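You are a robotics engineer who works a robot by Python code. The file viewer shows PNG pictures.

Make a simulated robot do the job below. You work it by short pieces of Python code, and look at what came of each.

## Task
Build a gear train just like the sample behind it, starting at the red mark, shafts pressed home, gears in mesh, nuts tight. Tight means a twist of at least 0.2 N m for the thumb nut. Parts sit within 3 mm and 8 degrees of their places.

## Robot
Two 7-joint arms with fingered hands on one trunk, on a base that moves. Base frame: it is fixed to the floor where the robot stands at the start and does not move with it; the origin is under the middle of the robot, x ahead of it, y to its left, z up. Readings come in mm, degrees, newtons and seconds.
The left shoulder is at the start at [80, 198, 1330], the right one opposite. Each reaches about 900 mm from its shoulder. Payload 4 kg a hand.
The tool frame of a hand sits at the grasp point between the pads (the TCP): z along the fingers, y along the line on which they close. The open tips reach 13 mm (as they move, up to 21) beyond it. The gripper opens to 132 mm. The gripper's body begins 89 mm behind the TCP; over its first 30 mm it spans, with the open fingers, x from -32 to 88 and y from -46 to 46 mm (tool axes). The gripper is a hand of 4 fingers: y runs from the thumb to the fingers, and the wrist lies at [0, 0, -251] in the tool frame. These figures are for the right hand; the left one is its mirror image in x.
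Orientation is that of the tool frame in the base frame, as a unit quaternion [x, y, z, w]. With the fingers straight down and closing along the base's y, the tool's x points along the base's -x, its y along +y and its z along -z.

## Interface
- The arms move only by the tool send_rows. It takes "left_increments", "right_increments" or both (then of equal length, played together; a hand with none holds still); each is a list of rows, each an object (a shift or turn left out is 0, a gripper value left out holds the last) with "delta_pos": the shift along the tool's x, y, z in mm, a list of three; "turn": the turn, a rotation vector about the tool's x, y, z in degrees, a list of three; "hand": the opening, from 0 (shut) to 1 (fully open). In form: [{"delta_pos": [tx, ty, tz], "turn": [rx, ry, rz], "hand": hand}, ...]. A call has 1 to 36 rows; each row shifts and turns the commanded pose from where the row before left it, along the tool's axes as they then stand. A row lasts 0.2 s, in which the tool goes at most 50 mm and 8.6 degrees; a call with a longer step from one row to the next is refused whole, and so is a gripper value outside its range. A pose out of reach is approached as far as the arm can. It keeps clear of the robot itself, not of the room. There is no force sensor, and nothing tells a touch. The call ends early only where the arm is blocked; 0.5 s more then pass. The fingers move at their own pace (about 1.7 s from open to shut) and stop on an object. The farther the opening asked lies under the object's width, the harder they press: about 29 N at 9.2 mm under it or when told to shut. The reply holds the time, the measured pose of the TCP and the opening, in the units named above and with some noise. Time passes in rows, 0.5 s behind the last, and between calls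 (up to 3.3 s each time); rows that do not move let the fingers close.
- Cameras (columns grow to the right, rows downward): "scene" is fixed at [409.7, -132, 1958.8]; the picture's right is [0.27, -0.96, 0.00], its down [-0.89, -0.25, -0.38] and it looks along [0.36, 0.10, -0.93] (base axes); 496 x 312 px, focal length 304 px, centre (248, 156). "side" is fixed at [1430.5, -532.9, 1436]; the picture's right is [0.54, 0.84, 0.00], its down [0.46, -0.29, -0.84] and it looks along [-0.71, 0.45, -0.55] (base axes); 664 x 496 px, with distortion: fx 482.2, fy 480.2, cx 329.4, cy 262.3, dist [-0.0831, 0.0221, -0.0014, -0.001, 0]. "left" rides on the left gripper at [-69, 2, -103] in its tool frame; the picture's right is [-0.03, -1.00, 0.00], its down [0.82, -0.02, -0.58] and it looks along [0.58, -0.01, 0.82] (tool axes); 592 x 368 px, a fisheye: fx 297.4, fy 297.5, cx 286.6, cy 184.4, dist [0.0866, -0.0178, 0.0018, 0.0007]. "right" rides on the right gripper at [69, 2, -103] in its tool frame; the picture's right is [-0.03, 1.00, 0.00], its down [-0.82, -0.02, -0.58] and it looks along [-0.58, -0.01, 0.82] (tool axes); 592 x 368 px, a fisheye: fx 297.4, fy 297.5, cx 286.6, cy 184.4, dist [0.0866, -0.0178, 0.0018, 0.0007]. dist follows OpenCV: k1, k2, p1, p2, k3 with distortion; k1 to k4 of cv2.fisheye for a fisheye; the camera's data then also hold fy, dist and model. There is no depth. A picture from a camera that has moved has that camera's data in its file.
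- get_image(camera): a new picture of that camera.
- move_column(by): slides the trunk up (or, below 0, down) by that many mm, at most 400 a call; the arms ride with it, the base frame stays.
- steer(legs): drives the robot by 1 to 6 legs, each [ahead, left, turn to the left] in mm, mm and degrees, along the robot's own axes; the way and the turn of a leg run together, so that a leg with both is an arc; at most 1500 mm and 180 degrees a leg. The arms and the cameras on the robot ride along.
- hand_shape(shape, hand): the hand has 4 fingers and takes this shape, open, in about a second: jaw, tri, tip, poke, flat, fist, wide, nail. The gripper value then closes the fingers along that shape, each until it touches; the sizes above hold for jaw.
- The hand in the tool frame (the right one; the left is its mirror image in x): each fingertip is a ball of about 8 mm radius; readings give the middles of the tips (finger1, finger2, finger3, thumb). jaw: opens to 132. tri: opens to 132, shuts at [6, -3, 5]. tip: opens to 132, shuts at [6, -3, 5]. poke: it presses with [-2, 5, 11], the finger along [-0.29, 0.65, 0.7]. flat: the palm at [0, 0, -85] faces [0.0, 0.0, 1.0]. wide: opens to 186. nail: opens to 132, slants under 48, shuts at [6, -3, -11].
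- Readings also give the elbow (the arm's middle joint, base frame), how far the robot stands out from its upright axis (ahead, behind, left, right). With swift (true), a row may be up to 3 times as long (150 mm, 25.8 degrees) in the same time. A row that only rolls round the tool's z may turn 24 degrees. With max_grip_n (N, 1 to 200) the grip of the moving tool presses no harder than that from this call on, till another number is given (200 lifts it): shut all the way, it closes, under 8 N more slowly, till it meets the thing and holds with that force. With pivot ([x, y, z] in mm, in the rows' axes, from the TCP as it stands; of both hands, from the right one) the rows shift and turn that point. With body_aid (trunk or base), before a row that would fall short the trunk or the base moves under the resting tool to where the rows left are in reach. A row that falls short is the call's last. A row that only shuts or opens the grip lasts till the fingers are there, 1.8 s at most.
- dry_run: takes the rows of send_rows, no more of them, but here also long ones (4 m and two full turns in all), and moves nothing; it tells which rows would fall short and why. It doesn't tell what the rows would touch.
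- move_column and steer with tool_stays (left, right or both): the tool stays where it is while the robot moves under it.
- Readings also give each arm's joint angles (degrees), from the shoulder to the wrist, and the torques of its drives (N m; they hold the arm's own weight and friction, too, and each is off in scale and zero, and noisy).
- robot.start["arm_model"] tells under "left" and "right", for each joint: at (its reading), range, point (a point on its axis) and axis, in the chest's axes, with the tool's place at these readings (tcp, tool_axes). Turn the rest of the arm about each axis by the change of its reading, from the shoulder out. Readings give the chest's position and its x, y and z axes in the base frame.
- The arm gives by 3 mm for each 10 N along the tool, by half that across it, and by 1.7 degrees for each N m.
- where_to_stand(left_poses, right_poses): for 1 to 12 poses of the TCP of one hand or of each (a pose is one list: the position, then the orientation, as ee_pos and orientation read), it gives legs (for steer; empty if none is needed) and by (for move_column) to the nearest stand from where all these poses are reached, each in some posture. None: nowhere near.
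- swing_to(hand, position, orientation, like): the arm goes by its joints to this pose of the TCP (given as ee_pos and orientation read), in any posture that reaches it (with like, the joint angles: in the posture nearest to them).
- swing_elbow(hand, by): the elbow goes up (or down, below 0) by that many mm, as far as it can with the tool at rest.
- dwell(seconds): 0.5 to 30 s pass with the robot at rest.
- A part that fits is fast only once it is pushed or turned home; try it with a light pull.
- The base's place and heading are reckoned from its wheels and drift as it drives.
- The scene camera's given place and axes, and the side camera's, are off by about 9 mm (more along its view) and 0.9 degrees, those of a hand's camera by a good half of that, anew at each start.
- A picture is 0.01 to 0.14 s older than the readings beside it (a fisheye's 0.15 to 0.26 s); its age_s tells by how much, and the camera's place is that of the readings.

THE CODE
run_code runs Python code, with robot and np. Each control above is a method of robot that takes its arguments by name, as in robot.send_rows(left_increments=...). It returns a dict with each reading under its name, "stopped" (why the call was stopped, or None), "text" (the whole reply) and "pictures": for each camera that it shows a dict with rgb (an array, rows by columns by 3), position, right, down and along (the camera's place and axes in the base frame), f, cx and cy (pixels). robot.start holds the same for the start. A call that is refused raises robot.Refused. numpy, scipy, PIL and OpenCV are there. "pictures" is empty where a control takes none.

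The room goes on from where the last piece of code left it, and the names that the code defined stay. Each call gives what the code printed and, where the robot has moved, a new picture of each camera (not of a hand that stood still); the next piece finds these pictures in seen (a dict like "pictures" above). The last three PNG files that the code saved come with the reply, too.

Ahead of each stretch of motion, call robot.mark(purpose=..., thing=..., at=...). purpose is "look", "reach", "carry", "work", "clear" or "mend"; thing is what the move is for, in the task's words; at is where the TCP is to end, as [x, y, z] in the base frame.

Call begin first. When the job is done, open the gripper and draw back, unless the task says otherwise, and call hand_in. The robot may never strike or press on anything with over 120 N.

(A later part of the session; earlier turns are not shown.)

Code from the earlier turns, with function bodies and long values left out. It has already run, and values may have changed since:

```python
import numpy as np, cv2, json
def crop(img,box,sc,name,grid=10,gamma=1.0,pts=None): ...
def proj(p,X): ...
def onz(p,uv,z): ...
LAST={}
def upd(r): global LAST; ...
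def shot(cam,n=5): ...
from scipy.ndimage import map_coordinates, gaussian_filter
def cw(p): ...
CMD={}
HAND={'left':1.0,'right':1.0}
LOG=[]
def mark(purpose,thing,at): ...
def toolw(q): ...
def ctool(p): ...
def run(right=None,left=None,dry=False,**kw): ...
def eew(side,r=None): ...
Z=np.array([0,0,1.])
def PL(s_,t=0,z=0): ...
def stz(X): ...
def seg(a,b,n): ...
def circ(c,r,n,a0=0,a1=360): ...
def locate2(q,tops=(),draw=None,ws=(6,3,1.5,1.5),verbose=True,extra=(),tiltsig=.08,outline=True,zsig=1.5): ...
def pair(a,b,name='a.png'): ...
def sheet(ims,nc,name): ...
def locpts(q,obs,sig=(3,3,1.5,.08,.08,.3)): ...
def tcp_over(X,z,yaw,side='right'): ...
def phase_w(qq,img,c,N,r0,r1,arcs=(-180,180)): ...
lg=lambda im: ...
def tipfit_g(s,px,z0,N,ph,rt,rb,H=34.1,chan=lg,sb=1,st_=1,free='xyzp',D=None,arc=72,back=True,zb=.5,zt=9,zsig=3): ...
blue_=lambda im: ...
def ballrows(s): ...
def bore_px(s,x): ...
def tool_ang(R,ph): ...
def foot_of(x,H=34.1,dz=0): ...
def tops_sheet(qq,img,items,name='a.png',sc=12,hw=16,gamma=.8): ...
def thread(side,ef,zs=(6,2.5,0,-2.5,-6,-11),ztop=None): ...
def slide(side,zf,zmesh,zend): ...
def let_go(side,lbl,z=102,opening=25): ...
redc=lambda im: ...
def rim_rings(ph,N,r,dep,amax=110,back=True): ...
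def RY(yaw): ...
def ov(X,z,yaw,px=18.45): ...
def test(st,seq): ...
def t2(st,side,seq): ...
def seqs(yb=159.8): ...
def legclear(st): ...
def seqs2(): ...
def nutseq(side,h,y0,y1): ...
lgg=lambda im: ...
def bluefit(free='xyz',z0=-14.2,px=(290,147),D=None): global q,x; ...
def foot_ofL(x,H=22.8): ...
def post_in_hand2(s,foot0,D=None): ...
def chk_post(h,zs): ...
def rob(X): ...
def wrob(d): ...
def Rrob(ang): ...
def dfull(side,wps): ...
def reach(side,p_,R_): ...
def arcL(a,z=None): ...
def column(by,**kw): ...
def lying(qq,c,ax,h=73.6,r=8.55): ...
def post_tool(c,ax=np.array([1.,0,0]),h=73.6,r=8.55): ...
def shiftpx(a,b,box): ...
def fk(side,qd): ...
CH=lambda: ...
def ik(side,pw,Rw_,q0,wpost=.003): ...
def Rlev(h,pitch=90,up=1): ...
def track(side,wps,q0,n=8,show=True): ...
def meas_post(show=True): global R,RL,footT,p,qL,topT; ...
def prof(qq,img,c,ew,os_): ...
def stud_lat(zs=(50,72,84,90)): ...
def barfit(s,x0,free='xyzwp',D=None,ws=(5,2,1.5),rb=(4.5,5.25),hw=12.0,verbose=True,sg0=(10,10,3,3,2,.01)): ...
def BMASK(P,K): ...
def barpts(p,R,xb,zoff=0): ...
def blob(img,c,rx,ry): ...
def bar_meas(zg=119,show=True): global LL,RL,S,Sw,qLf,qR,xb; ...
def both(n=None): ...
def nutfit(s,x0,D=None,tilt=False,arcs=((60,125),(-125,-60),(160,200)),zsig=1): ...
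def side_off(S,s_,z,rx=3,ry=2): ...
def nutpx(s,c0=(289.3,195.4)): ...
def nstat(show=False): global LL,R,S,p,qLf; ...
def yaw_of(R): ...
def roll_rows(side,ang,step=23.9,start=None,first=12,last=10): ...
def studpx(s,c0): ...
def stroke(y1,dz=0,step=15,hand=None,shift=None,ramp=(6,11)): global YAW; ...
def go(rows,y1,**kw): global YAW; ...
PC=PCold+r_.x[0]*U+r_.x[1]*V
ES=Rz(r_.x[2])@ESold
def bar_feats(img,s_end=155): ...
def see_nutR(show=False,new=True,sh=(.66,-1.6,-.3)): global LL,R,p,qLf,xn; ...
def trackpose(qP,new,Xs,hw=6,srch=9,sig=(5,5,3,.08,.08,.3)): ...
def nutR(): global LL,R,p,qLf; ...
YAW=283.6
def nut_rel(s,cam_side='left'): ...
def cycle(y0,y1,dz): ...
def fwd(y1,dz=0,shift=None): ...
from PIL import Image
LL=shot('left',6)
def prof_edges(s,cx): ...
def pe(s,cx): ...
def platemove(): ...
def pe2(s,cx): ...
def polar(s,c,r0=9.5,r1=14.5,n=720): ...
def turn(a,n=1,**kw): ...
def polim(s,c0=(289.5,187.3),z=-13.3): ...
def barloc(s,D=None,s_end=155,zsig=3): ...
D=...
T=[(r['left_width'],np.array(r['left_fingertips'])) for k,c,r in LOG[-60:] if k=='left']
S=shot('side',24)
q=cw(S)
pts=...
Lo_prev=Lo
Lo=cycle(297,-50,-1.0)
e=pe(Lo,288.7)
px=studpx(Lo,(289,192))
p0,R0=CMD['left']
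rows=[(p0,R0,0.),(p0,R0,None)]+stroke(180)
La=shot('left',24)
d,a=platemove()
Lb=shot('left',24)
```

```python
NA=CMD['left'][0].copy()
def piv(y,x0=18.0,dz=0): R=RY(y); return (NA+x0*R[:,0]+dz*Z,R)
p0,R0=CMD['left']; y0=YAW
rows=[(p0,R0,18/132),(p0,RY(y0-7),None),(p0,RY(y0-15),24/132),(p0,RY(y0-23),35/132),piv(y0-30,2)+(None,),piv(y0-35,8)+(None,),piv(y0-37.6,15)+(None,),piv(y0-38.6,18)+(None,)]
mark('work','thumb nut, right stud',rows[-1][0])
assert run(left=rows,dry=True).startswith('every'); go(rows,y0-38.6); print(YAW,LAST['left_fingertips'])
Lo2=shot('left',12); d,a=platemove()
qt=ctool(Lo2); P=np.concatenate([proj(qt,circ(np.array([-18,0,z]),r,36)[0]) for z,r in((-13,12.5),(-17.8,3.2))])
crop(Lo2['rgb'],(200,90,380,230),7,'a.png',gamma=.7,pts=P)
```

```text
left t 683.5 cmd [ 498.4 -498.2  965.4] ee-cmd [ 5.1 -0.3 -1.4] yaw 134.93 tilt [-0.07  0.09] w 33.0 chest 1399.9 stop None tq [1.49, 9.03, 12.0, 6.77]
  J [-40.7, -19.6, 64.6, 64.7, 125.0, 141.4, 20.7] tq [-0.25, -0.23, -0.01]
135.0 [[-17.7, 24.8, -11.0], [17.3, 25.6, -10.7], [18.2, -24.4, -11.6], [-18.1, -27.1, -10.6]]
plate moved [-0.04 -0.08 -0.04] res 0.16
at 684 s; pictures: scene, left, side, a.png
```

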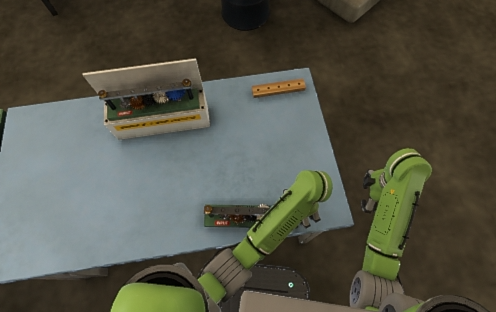

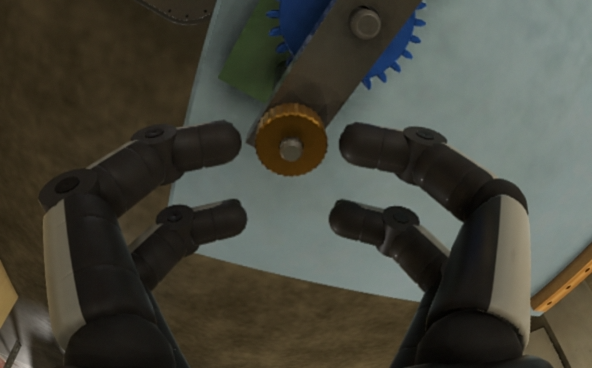

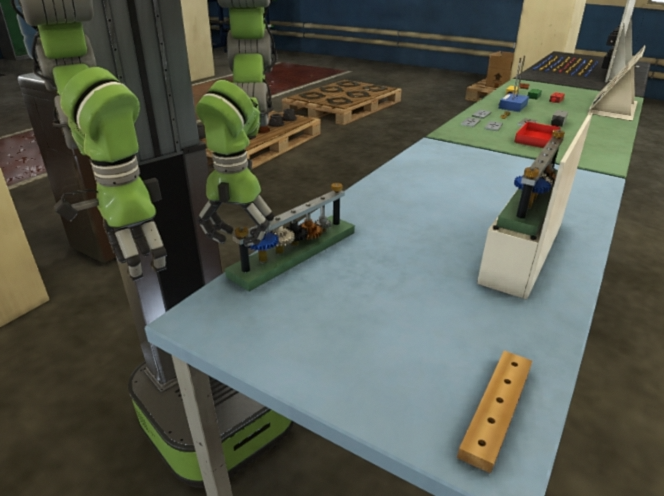

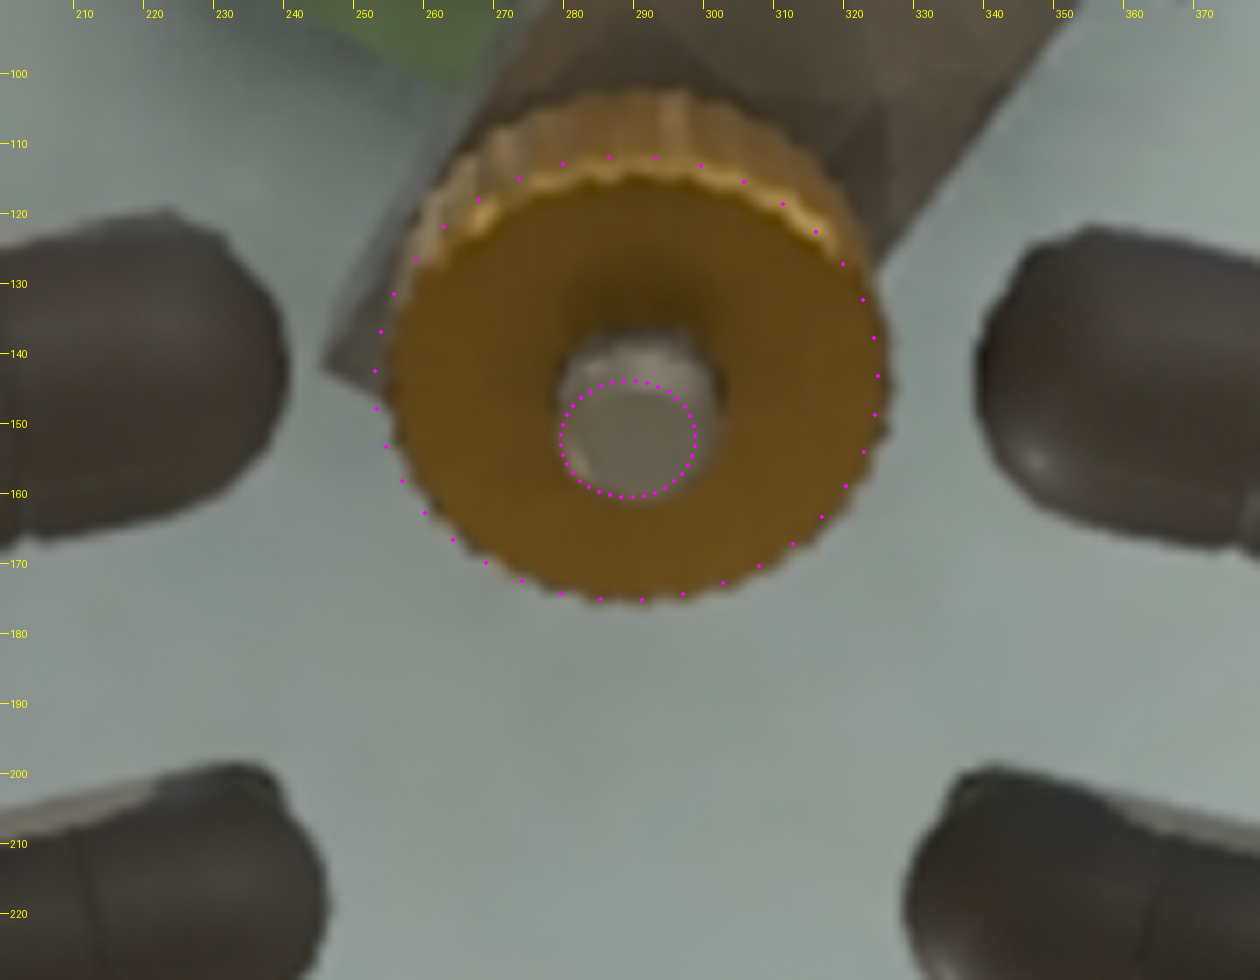

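```python
def pol2(s,c=(-17.8,-.4,-13.0)):
    px=studpx(s,(290,150)); cc=np.ravel(onz(ctool(s),np.array([[px[0],px[1]-4.0]]),c[2])); p=polar(s,cc)
    return Image.fromarray(np.clip(255*(p/255).clip(0)**.6,0,255).astype(np.uint8)).resize((1440,130),Image.BICUBIC)
def tight(a,n=3,**kw):
    y1=YAW-a; rows=[piv(YAW-a*(i+1)/n)+(None,) for i in range(n)]; assert run(left=rows,dry=True).startswith('every'); go(rows,y1,**kw)
    print('  yaw lag',round((yaw_of(eew('left')[1])-y1+180)%360-180+.9,2),LAST['left_fingertips'],'w',LAST['left_width']); s=shot('left',20); platemove(); return s
p0,R0=CMD['left']
go([(p0,R0,0.),(p0,R0,None)],YAW,max_grip_n=22); print(LAST['left_fingertips']); T0=shot('left',20); d,a=platemove()
pair(crop(Lo2['rgb'],(220,90,360,230),5,None,gamma=.7),crop(T0['rgb'],(220,90,360,230),5,None,gamma=.7),'a.png')
```

```text
left t 685.0 cmd [ 498.4 -498.2  965.4] ee-cmd [ 5.1 -0.2 -1.5] yaw 134.93 tilt [-0.07  0.09] w 14.4 chest 1399.9 stop None tq [1.1, 8.81, 12.21, 6.75]
  J [-40.7, -19.6, 64.5, 64.8, 125.1, 141.4, 20.8] tq [-0.4, -0.27, 0.0]
[[-18.4, 19.8, -11.3], [18.2, 7.3, -8.9], [17.2, -7.0, -9.9], [-17.7, -22.9, -9.7]]
plate moved [-0.   -0.01  0.02] res 0.15
at 685 s; pictures: scene, left, side, a.png
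```

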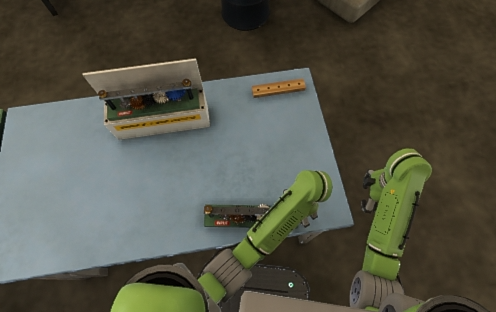

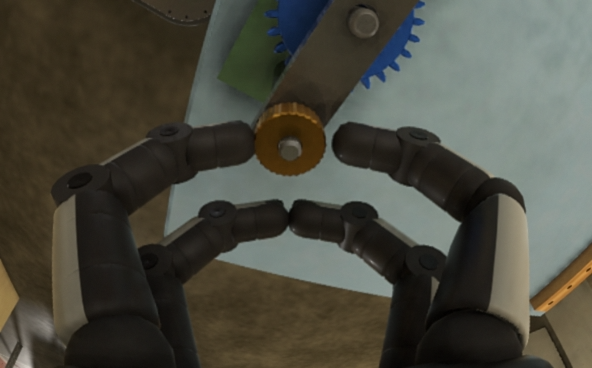

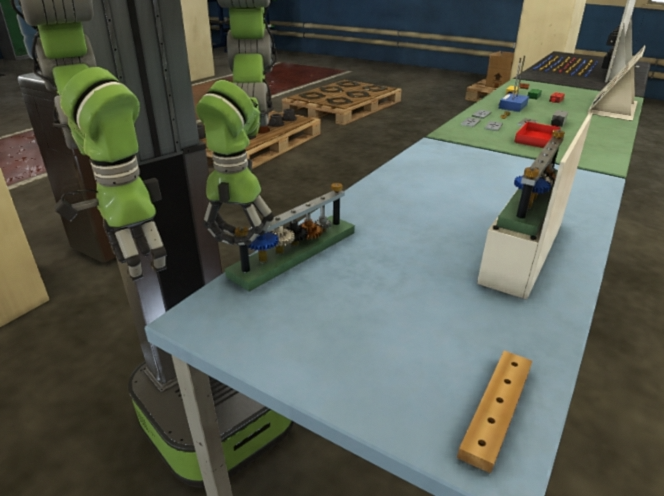

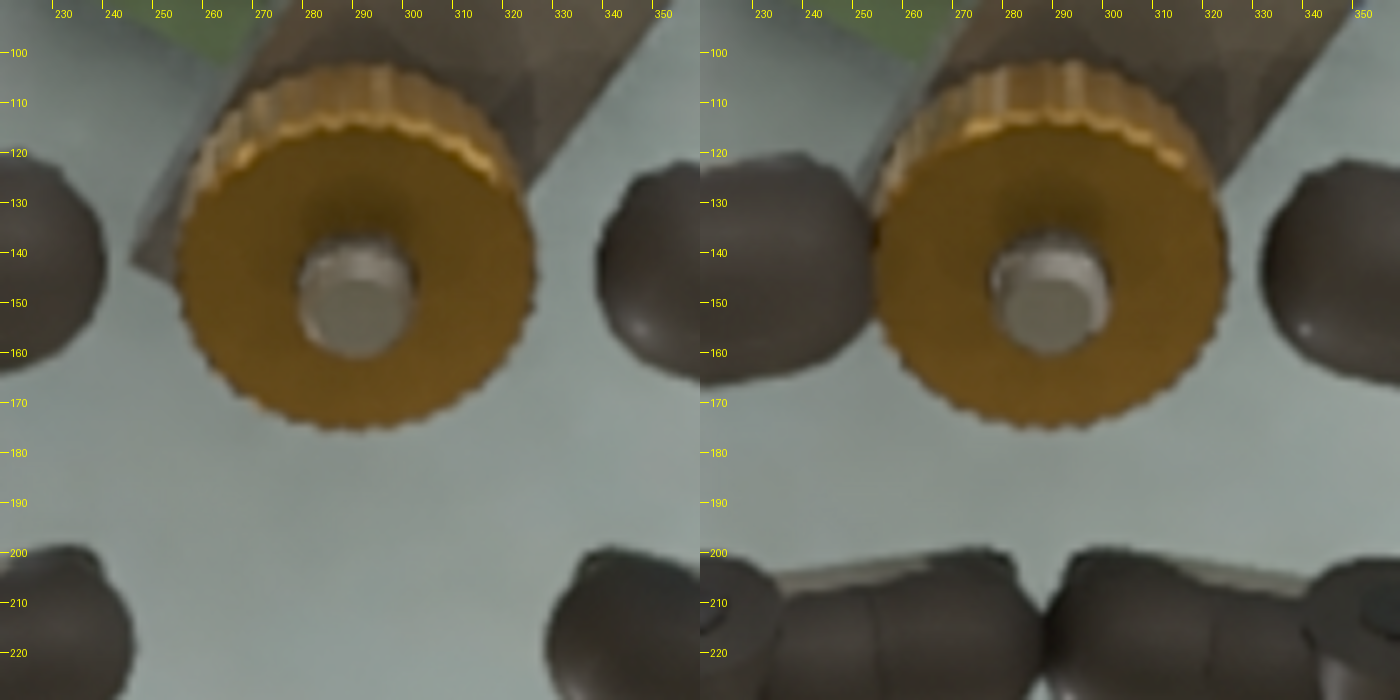

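```python
p0,R0=CMD['left']; mark('mend','thumb nut, right stud',piv(130,dz=14)[0])
rows=[(p0,R0,36/132),piv(134,dz=4)+(None,),piv(132,dz=13)+(None,),piv(130,dz=20)+(None,)]
assert run(left=rows,dry=True).startswith('every'); go(rows,130)
d,a=platemove(); assert d<1.5
r=upd(robot.hand_shape(shape='jaw',hand='left')); HAND['left']=1.; print(r['stopped'],r['left_fingertips'],r['left_width']); assert not r['stopped']
rows=[piv(130,dz=20)+(h/132,) for h in (115,100,85,70)]+[piv(130,dz=18)+(55/132,),piv(130,dz=15.5)+(42/132,),piv(130,dz=14)+(36/132,)]
go(rows,130); print(LAST['left_fingertips'])
Lo2=shot('left',12); d,a=platemove()
qt=ctool(Lo2); P=np.concatenate([proj(qt,circ(np.array([-18,0,z]),r,36)[0]) for z,r in((.5,12.5),(-4.3,3.2))])
crop(Lo2['rgb'],(200,70,380,210),7,'a.png',gamma=.7,pts=P)
```

```text
left t 687.2 cmd [ 496.9 -498.6  985.4] ee-cmd [ 3.6  0.7 -1.7] yaw 130.00 tilt [-0.16  0.02] w 35.3 chest 1399.9 stop None tq [1.46, 9.23, 12.01, 6.11]
  J [-40.9, -21.2, 69.8, 62.7, 122.3, 144.9, 13.3] tq [-0.41, -0.09, 0.0]
plate moved [-0.13  0.01  0.02] res 0.12
None [[-17.7, 73.0, 6.1], [17.2, 73.1, 5.5], [18.4, -73.1, 6.6], [-19.0, -73.3, 5.4]] 126.8
left t 692.4 cmd [ 496.9 -498.6  979.4] ee-cmd [ 4.2  0.6 -0.6] yaw 130.00 tilt [-0.23  0.11] w 38.1 chest 1400.0 stop None tq [1.14, 8.73, 12.0, 6.4]
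  J [-41.0, -20.8, 68.6, 63.1, 123.1, 144.0, 14.1] tq [-0.36, -0.17, 0.0]
[[-18.1, 27.2, 5.0], [18.2, 27.8, 4.8], [18.2, -26.8, 5.5], [-18.4, -25.8, 5.2]]
plate moved [ 0.16  0.03 -0.03] res 0.14
at 692 s; pictures: scene, left, side, a.png
```

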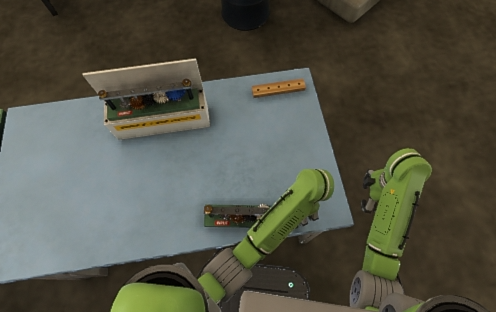

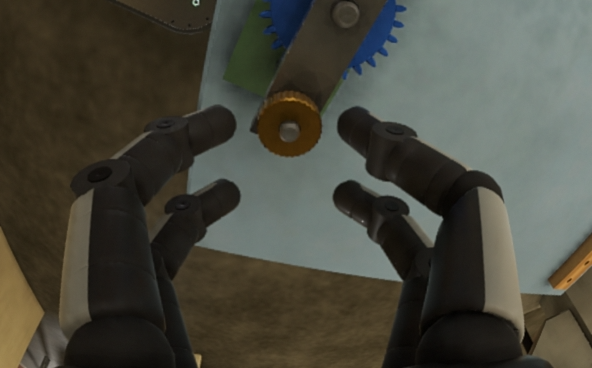

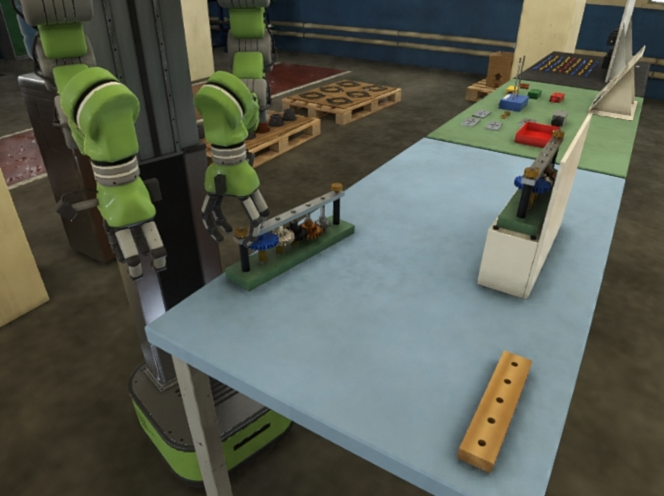

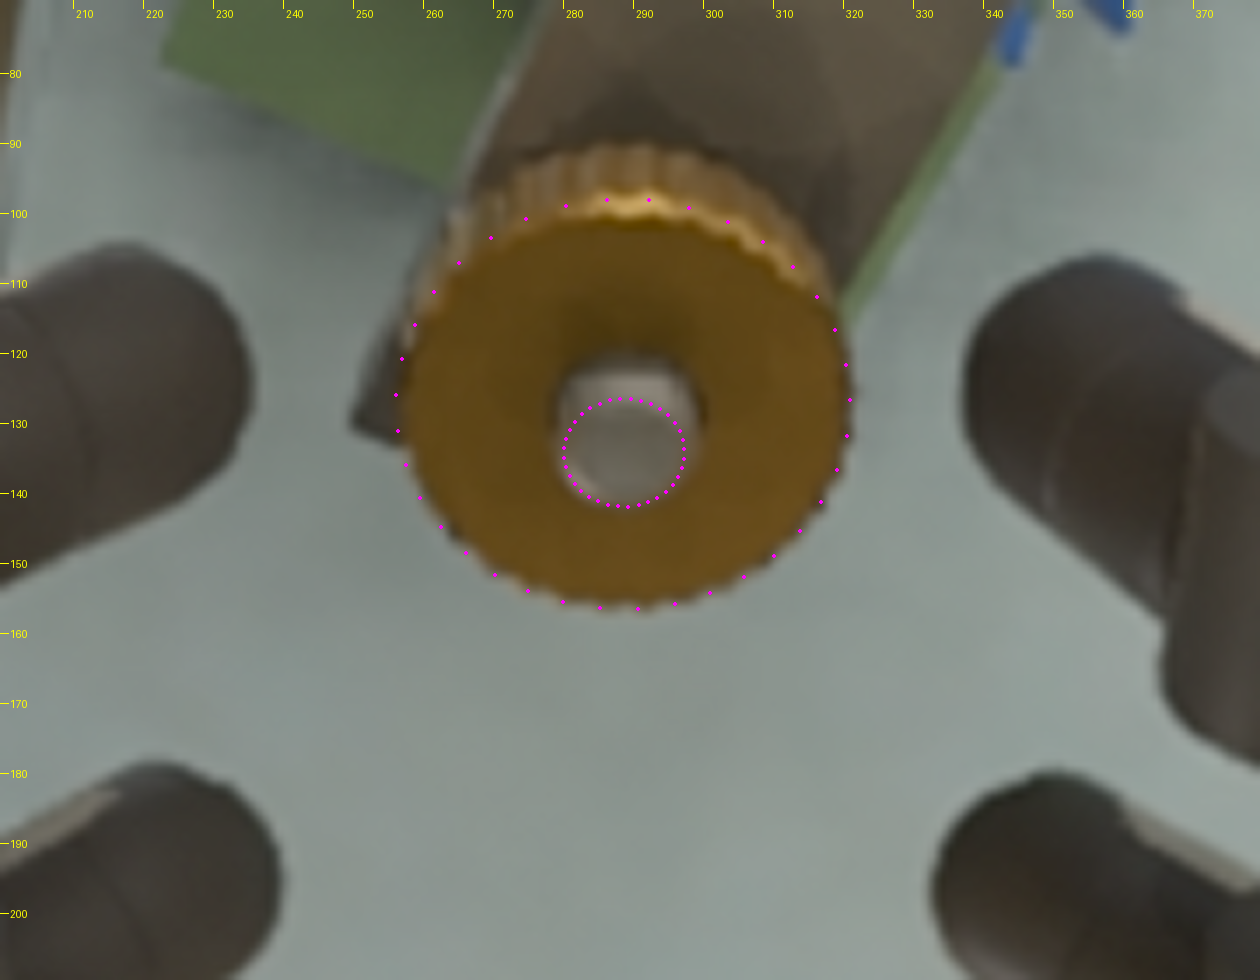

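```python
NA=NA+14*Z
p0,R0=CMD['left']; mark('work','thumb nut, right stud',p0)
go([(p0,R0,0.),(p0,R0,None)],YAW,max_grip_n=25); print(LAST['left_fingertips']); T0=shot('left',20); d,a=platemove()
pair(crop(Lo2['rgb'],(220,80,360,220),5,None,gamma=.7),crop(T0['rgb'],(220,80,360,220),5,None,gamma=.7),'a.png')
```

```text
left t 693.5 cmd [ 496.9 -498.6  979.4] ee-cmd [ 4.4  0.1 -1. ] yaw 130.00 tilt [-0.23  0.11] w 19.5 chest 1400.0 stop None tq [0.69, 9.01, 11.97, 6.57]
  J [-41.0, -20.7, 68.4, 63.0, 123.1, 143.9, 14.2] tq [-0.12, -0.07, 0.07]
[[-17.8, 22.4, 4.3], [17.7, 13.6, 4.7], [17.9, -13.3, 5.2], [-17.8, -19.0, 6.1]]
plate moved [-0.17 -0.06  0.05] res 0.14
at 694 s; pictures: scene, left, side, a.png
```

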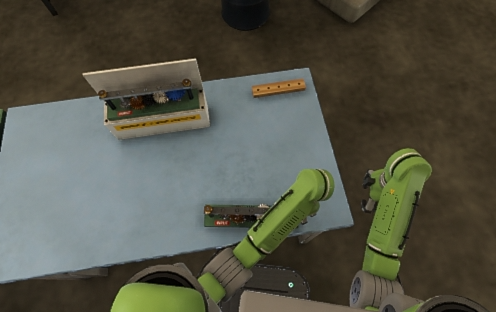

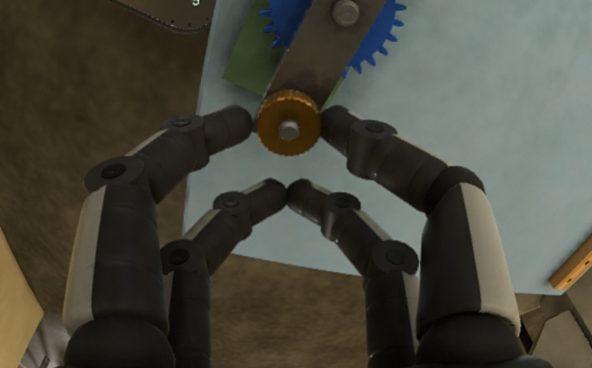

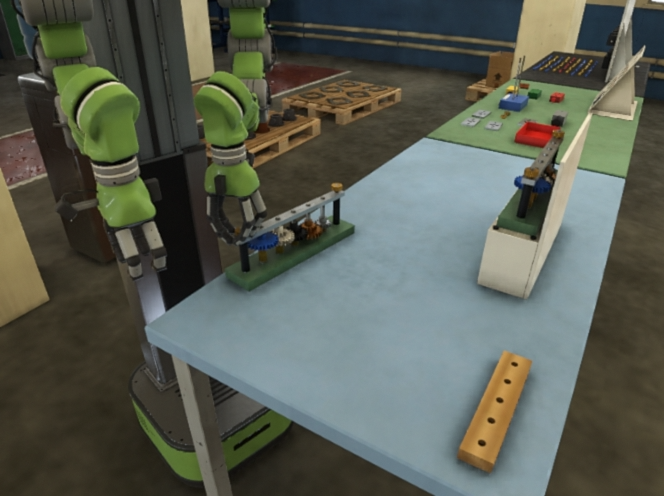

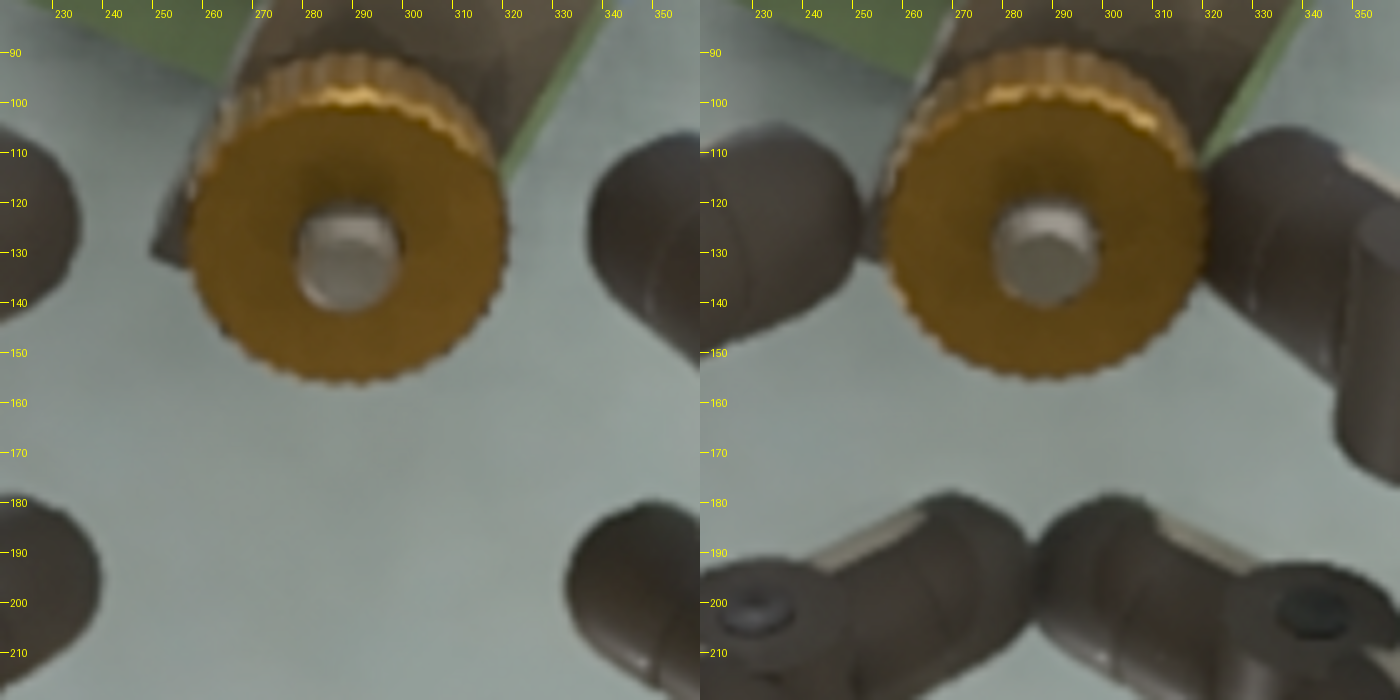

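```python
r=upd(robot.dwell(seconds=1.0)); print(r['t'],r['left_width'],r['left_fingertips'],r['left_joint torques']); T1=shot('left',20); d,a=platemove()
pair(crop(T0['rgb'],(220,80,360,220),5,None,gamma=.7),crop(T1['rgb'],(220,80,360,220),5,None,gamma=.7),'a.png')
print(r['text'])
```

```text
695.4 13.6 [[-18.1, 17.9, 3.3], [18.2, 4.8, 4.4], [18.4, -4.1, 3.4], [-18.9, -16.2, 4.6]] [0.33, 9.39, 12.83, 6.93, 0.24, 0.31, 0.04]
plate moved [ 0.03  0.01 -0.05] res 0.14
t: 695.4
left_ee_pos: [661.5, -253.9, 976.4]
left_orientation: [0.918, -0.397, -0.001, 0.001]
left_width: 13.6
left_shape: jaw
left_fingertips: [[-18.1, 17.9, 3.3], [18.2, 4.8, 4.4], [18.4, -4.1, 3.4], [-18.9, -16.2, 4.6]]
left_joint angles: [-41.0, -20.7, 68.3, 63.2, 123.2, 143.7, 14.4]
left_joint torques: [0.33, 9.39, 12.83, 6.93, 0.24, 0.31, 0.04]
left_elbow: [396.4, -113.4, 1155.6]
right_ee_pos: [754.8, -448.4, 1020.5]
right_orientation: [0.745, -0.667, -0.003, -0.001]
right_width: 33.5
right_shape: nail
right_fingertips: [[17.7, 25.8, -10.3], [-18.3, 25.0, -11.1], [-17.5, -24.9, -10.8], [18.5, -26.8, -11.2]]
right_joint angles: [11.8, -35.5, 85.5, 63.8, 117.8, 151.0, -67.4]
right_joint torques: [0.82, 6.95, 12.64, 6.23, -0.06, 0.04, -0.04]
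right_elbow: [461.0, -457.9, 1183.4]
trunk travel left (down, up): [-809.0, 31.0]
robot x, y, heading: [282.6, -282.4, 13.1]
stands out: [499.0, 275.0, 320.0, 364.0]
chest position: [287.1, -284.4, 1400.0]
chest axes: [[0.9735, 0.2285, -0.0019], [-0.2285, 0.9735, 0.0004], [0.002, 0.0, 1.0]]
at 695 s; pictures: scene, side, a.png
```

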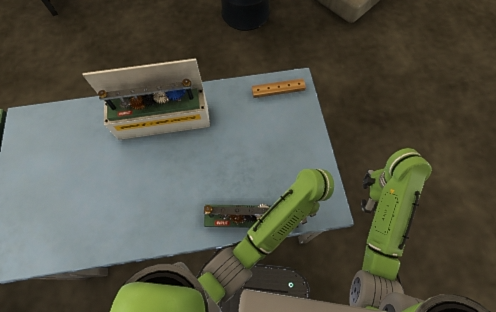

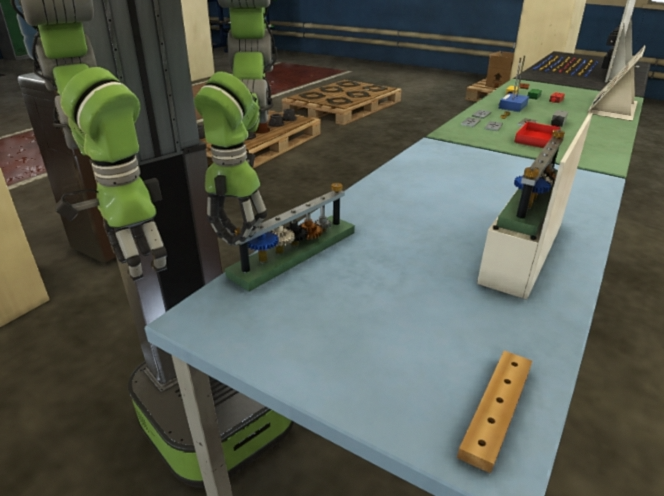

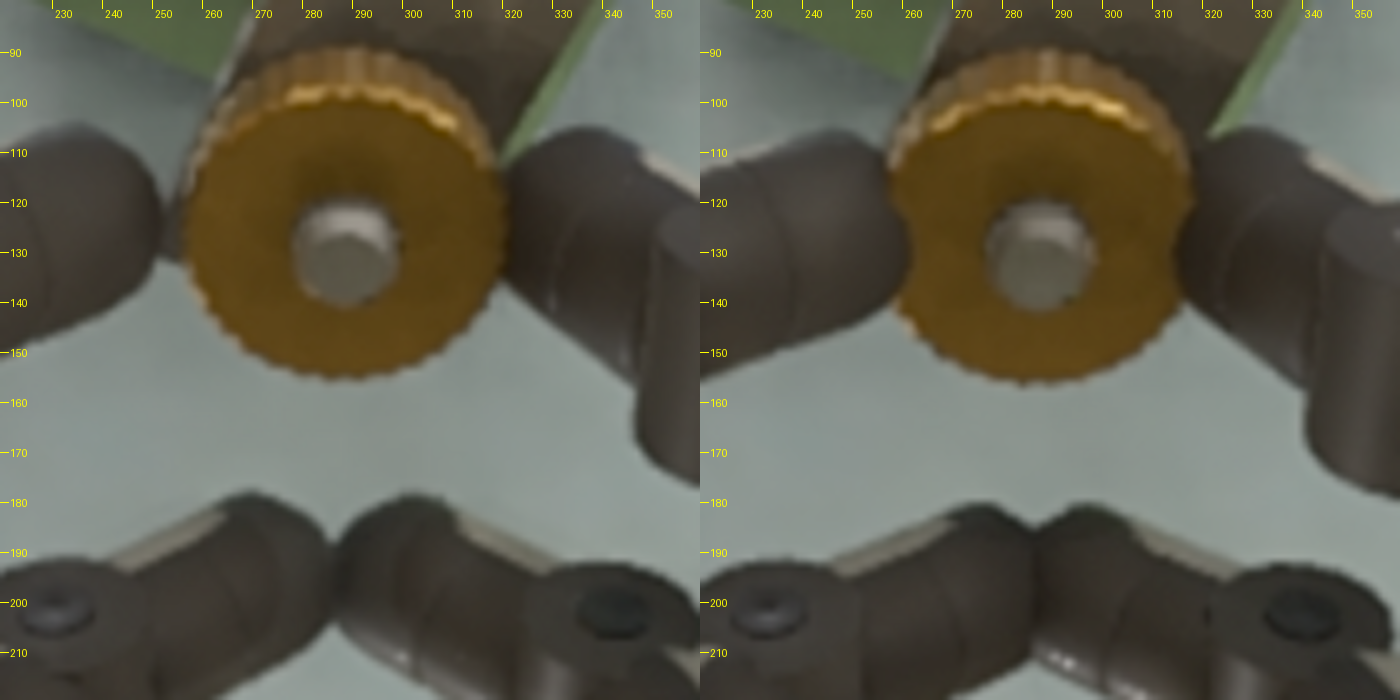

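```python
def pol2(s,z=1.0,c0=(288,132)):
    px=studpx(s,c0); cc=np.ravel(onz(ctool(s),np.array([[px[0],px[1]-3.5]]),z)); p=polar(s,cc)
    return Image.fromarray(np.clip(255*(p/255).clip(0)**.6,0,255).astype(np.uint8)).resize((1440,130),Image.BICUBIC)
T2=tight(19.3,3)
sheet([pol2(T1),pol2(T2)],1,'b.png')
pair(crop(T1['rgb'],(220,80,360,220),5,None,gamma=.7),crop(T2['rgb'],(220,80,360,220),5,None,gamma=.7),'a.png')
```

```text
left t 696.5 cmd [ 490.9 -499.2  979.4] ee-cmd [ 4.3 -1.  -1.3] yaw 110.85 tilt [ 0.16 -0.05] w 13.6 chest 1400.0 stop None tq [-0.07, 7.91, 12.69, 7.03]
  J [-42.0, -23.1, 71.5, 61.5, 124.8, 141.4, -2.1] tq [0.17, 0.28, -0.08]
  yaw lag 0.15 [[-18.1, 16.5, 2.7], [18.2, 4.8, 4.4], [18.4, -4.1, 3.4], [-18.9, -16.2, 4.6]] w 13.6
plate moved [ 0.17 -0.02  0.05] res 0.14
at 696 s; pictures: scene, left, side, b.png, a.png
```

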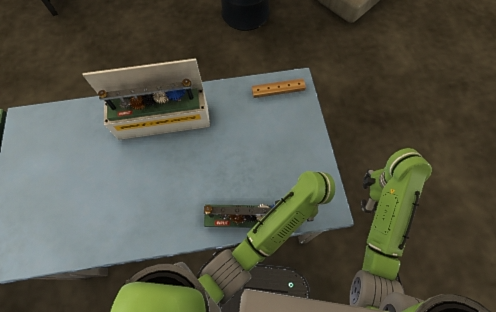

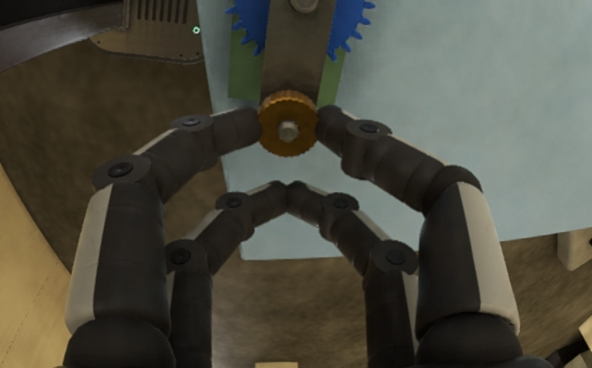

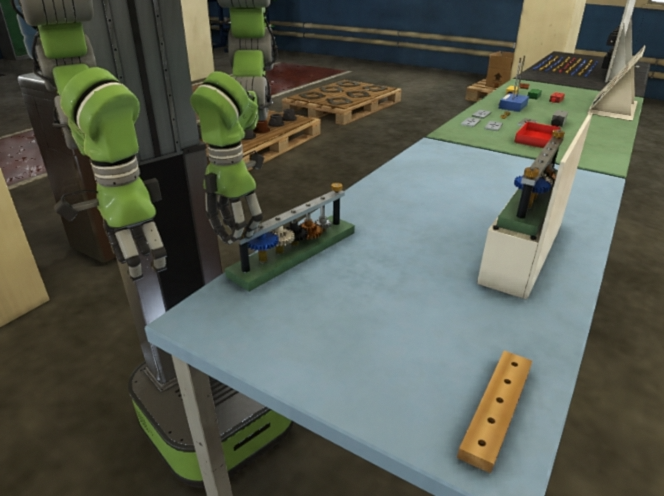

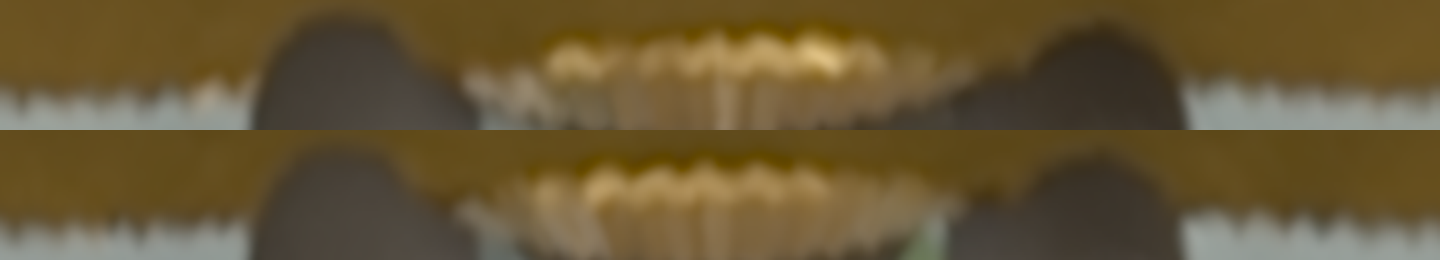

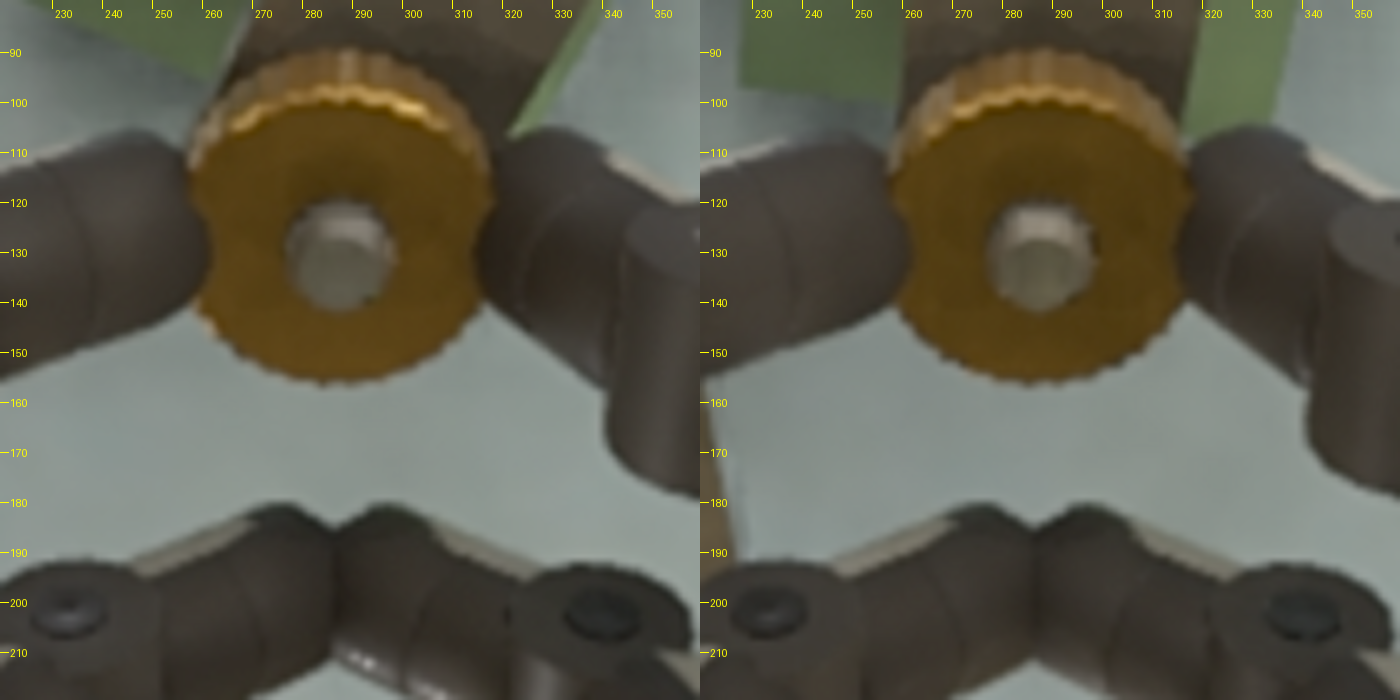

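```python
T3=tight(19.3,3)
sheet([pol2(T1),pol2(T2),pol2(T3)],1,'b.png')
pair(crop(T2['rgb'],(220,80,360,220),5,None,gamma=.7),crop(T3['rgb'],(220,80,360,220),5,None,gamma=.7),'a.png')
```

```text
left t 697.5 cmd [ 485.  -497.7  979.4] ee-cmd [ 4.   0.  -1.9] yaw 91.55 tilt [ 0.18 -0.18] w 13.6 chest 1399.6 stop None tq [0.03, 8.4, 12.15, 6.27]
  J [-42.6, -25.7, 74.9, 59.7, 126.4, 139.4, -19.3] tq [0.01, 0.05, -0.15]
  yaw lag 0.15 [[-18.6, 18.3, 2.7], [18.2, 4.8, 4.4], [18.4, -4.1, 3.4], [-18.9, -16.2, 4.6]] w 13.6
plate moved [-0.14  0.02 -0.04] res 0.16
at 698 s; pictures: scene, left, side, b.png, a.png
```

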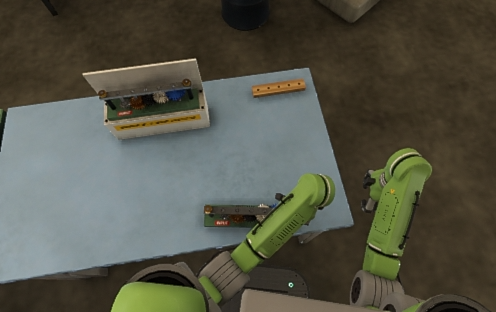

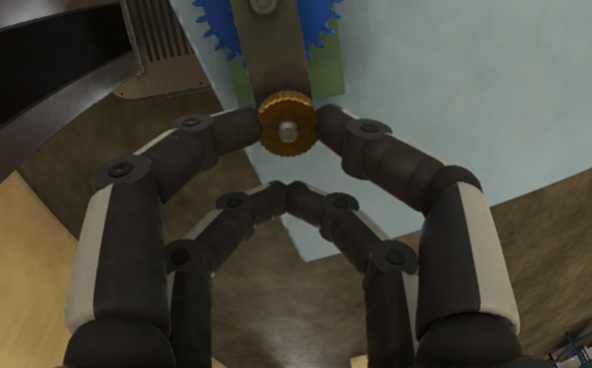

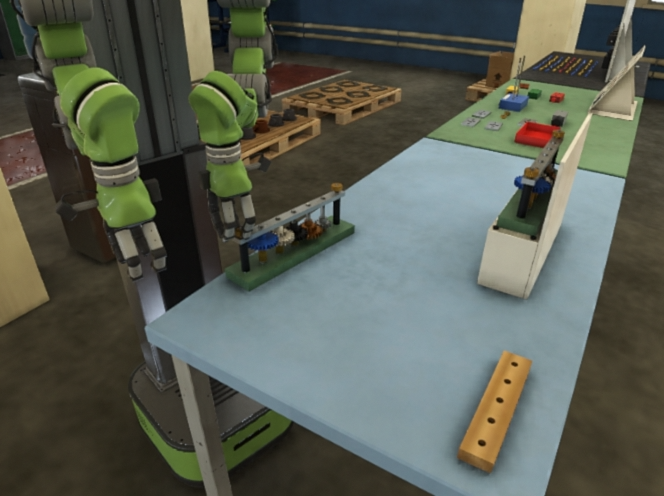

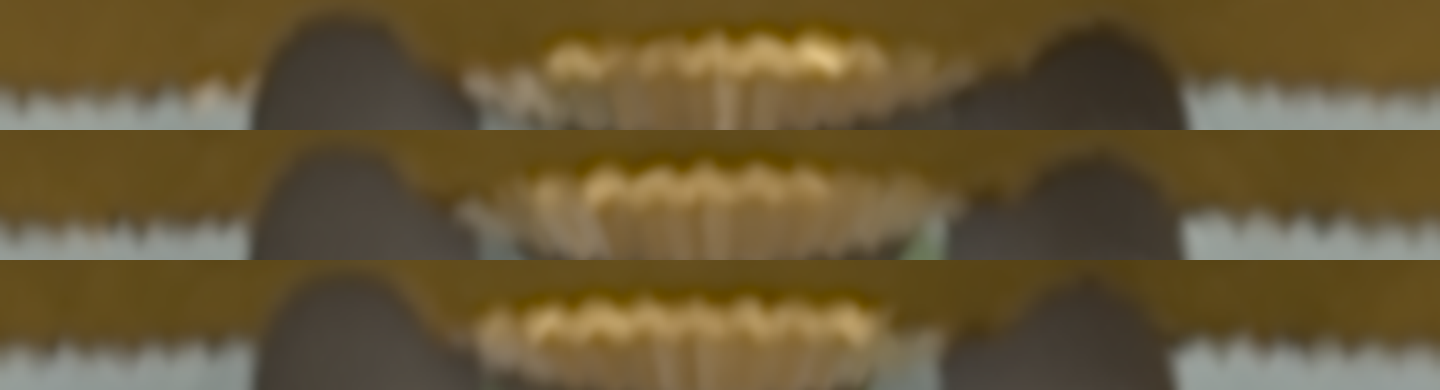

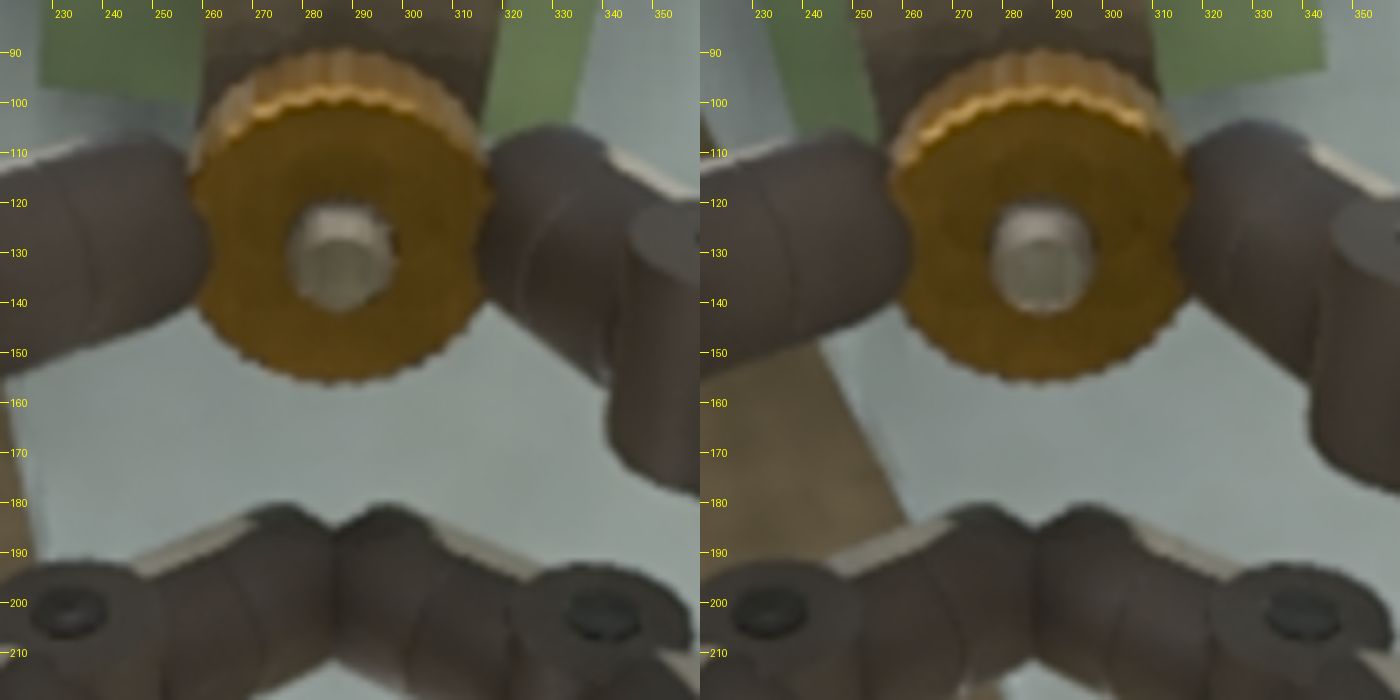

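```python
TT=[T1,T2,T3]
for i in range(2):
    pc,es=PC.copy(),ES.copy(); TT.append(tight(19.3,3))
    if abs(LAST['left_joint torques'][6])>.34 or abs(np.degrees(np.arcsin(np.cross(es,ES)[2])))>.7: break
sheet([pol2(x) for x in TT],1,'b.png')
pair(crop(TT[-2]['rgb'],(220,80,360,220),5,None,gamma=.7),crop(TT[-1]['rgb'],(220,80,360,220),5,None,gamma=.7),'a.png')
```

```text
left t 698.6 cmd [ 480.  -494.3  979.4] ee-cmd [ 3.1 -1.  -0.9] yaw 72.71 tilt [ 0.02 -0.11] w 13.5 chest 1400.2 stop None tq [1.47, 8.19, 12.35, 6.62]
  J [-42.8, -28.2, 78.3, 57.8, 127.9, 137.6, -36.6] tq [-0.5, -0.3, -0.25]
  yaw lag 0.61 [[-18.6, 17.9, 4.6], [18.2, 4.8, 4.4], [18.4, -4.1, 3.4], [-19.7, -15.7, 4.1]] w 13.5
plate moved [ 0.1  -0.04  0.05] res 0.14
left t 699.7 cmd [ 476.3 -489.5  979.4] ee-cmd [ 8.5  1.2 -1.7] yaw 52.98 tilt [ 0.46 -0.  ] w 12.6 chest 1402.1 stop None tq [-1.95, 7.04, 12.89, 6.97]
  J [-42.8, -31.7, 82.0, 55.7, 129.8, 134.0, -54.0] tq [1.81, 1.32, -0.15]
  yaw lag 0.18 [[-17.7, 17.4, 4.1], [18.2, 4.8, 4.4], [18.4, -4.1, 3.4], [-19.2, -15.0, 3.6]] w 12.6
plate moved [-0.04  0.06 -0.05] res 0.15
at 700 s; pictures: scene, left, side, b.png, a.png
```

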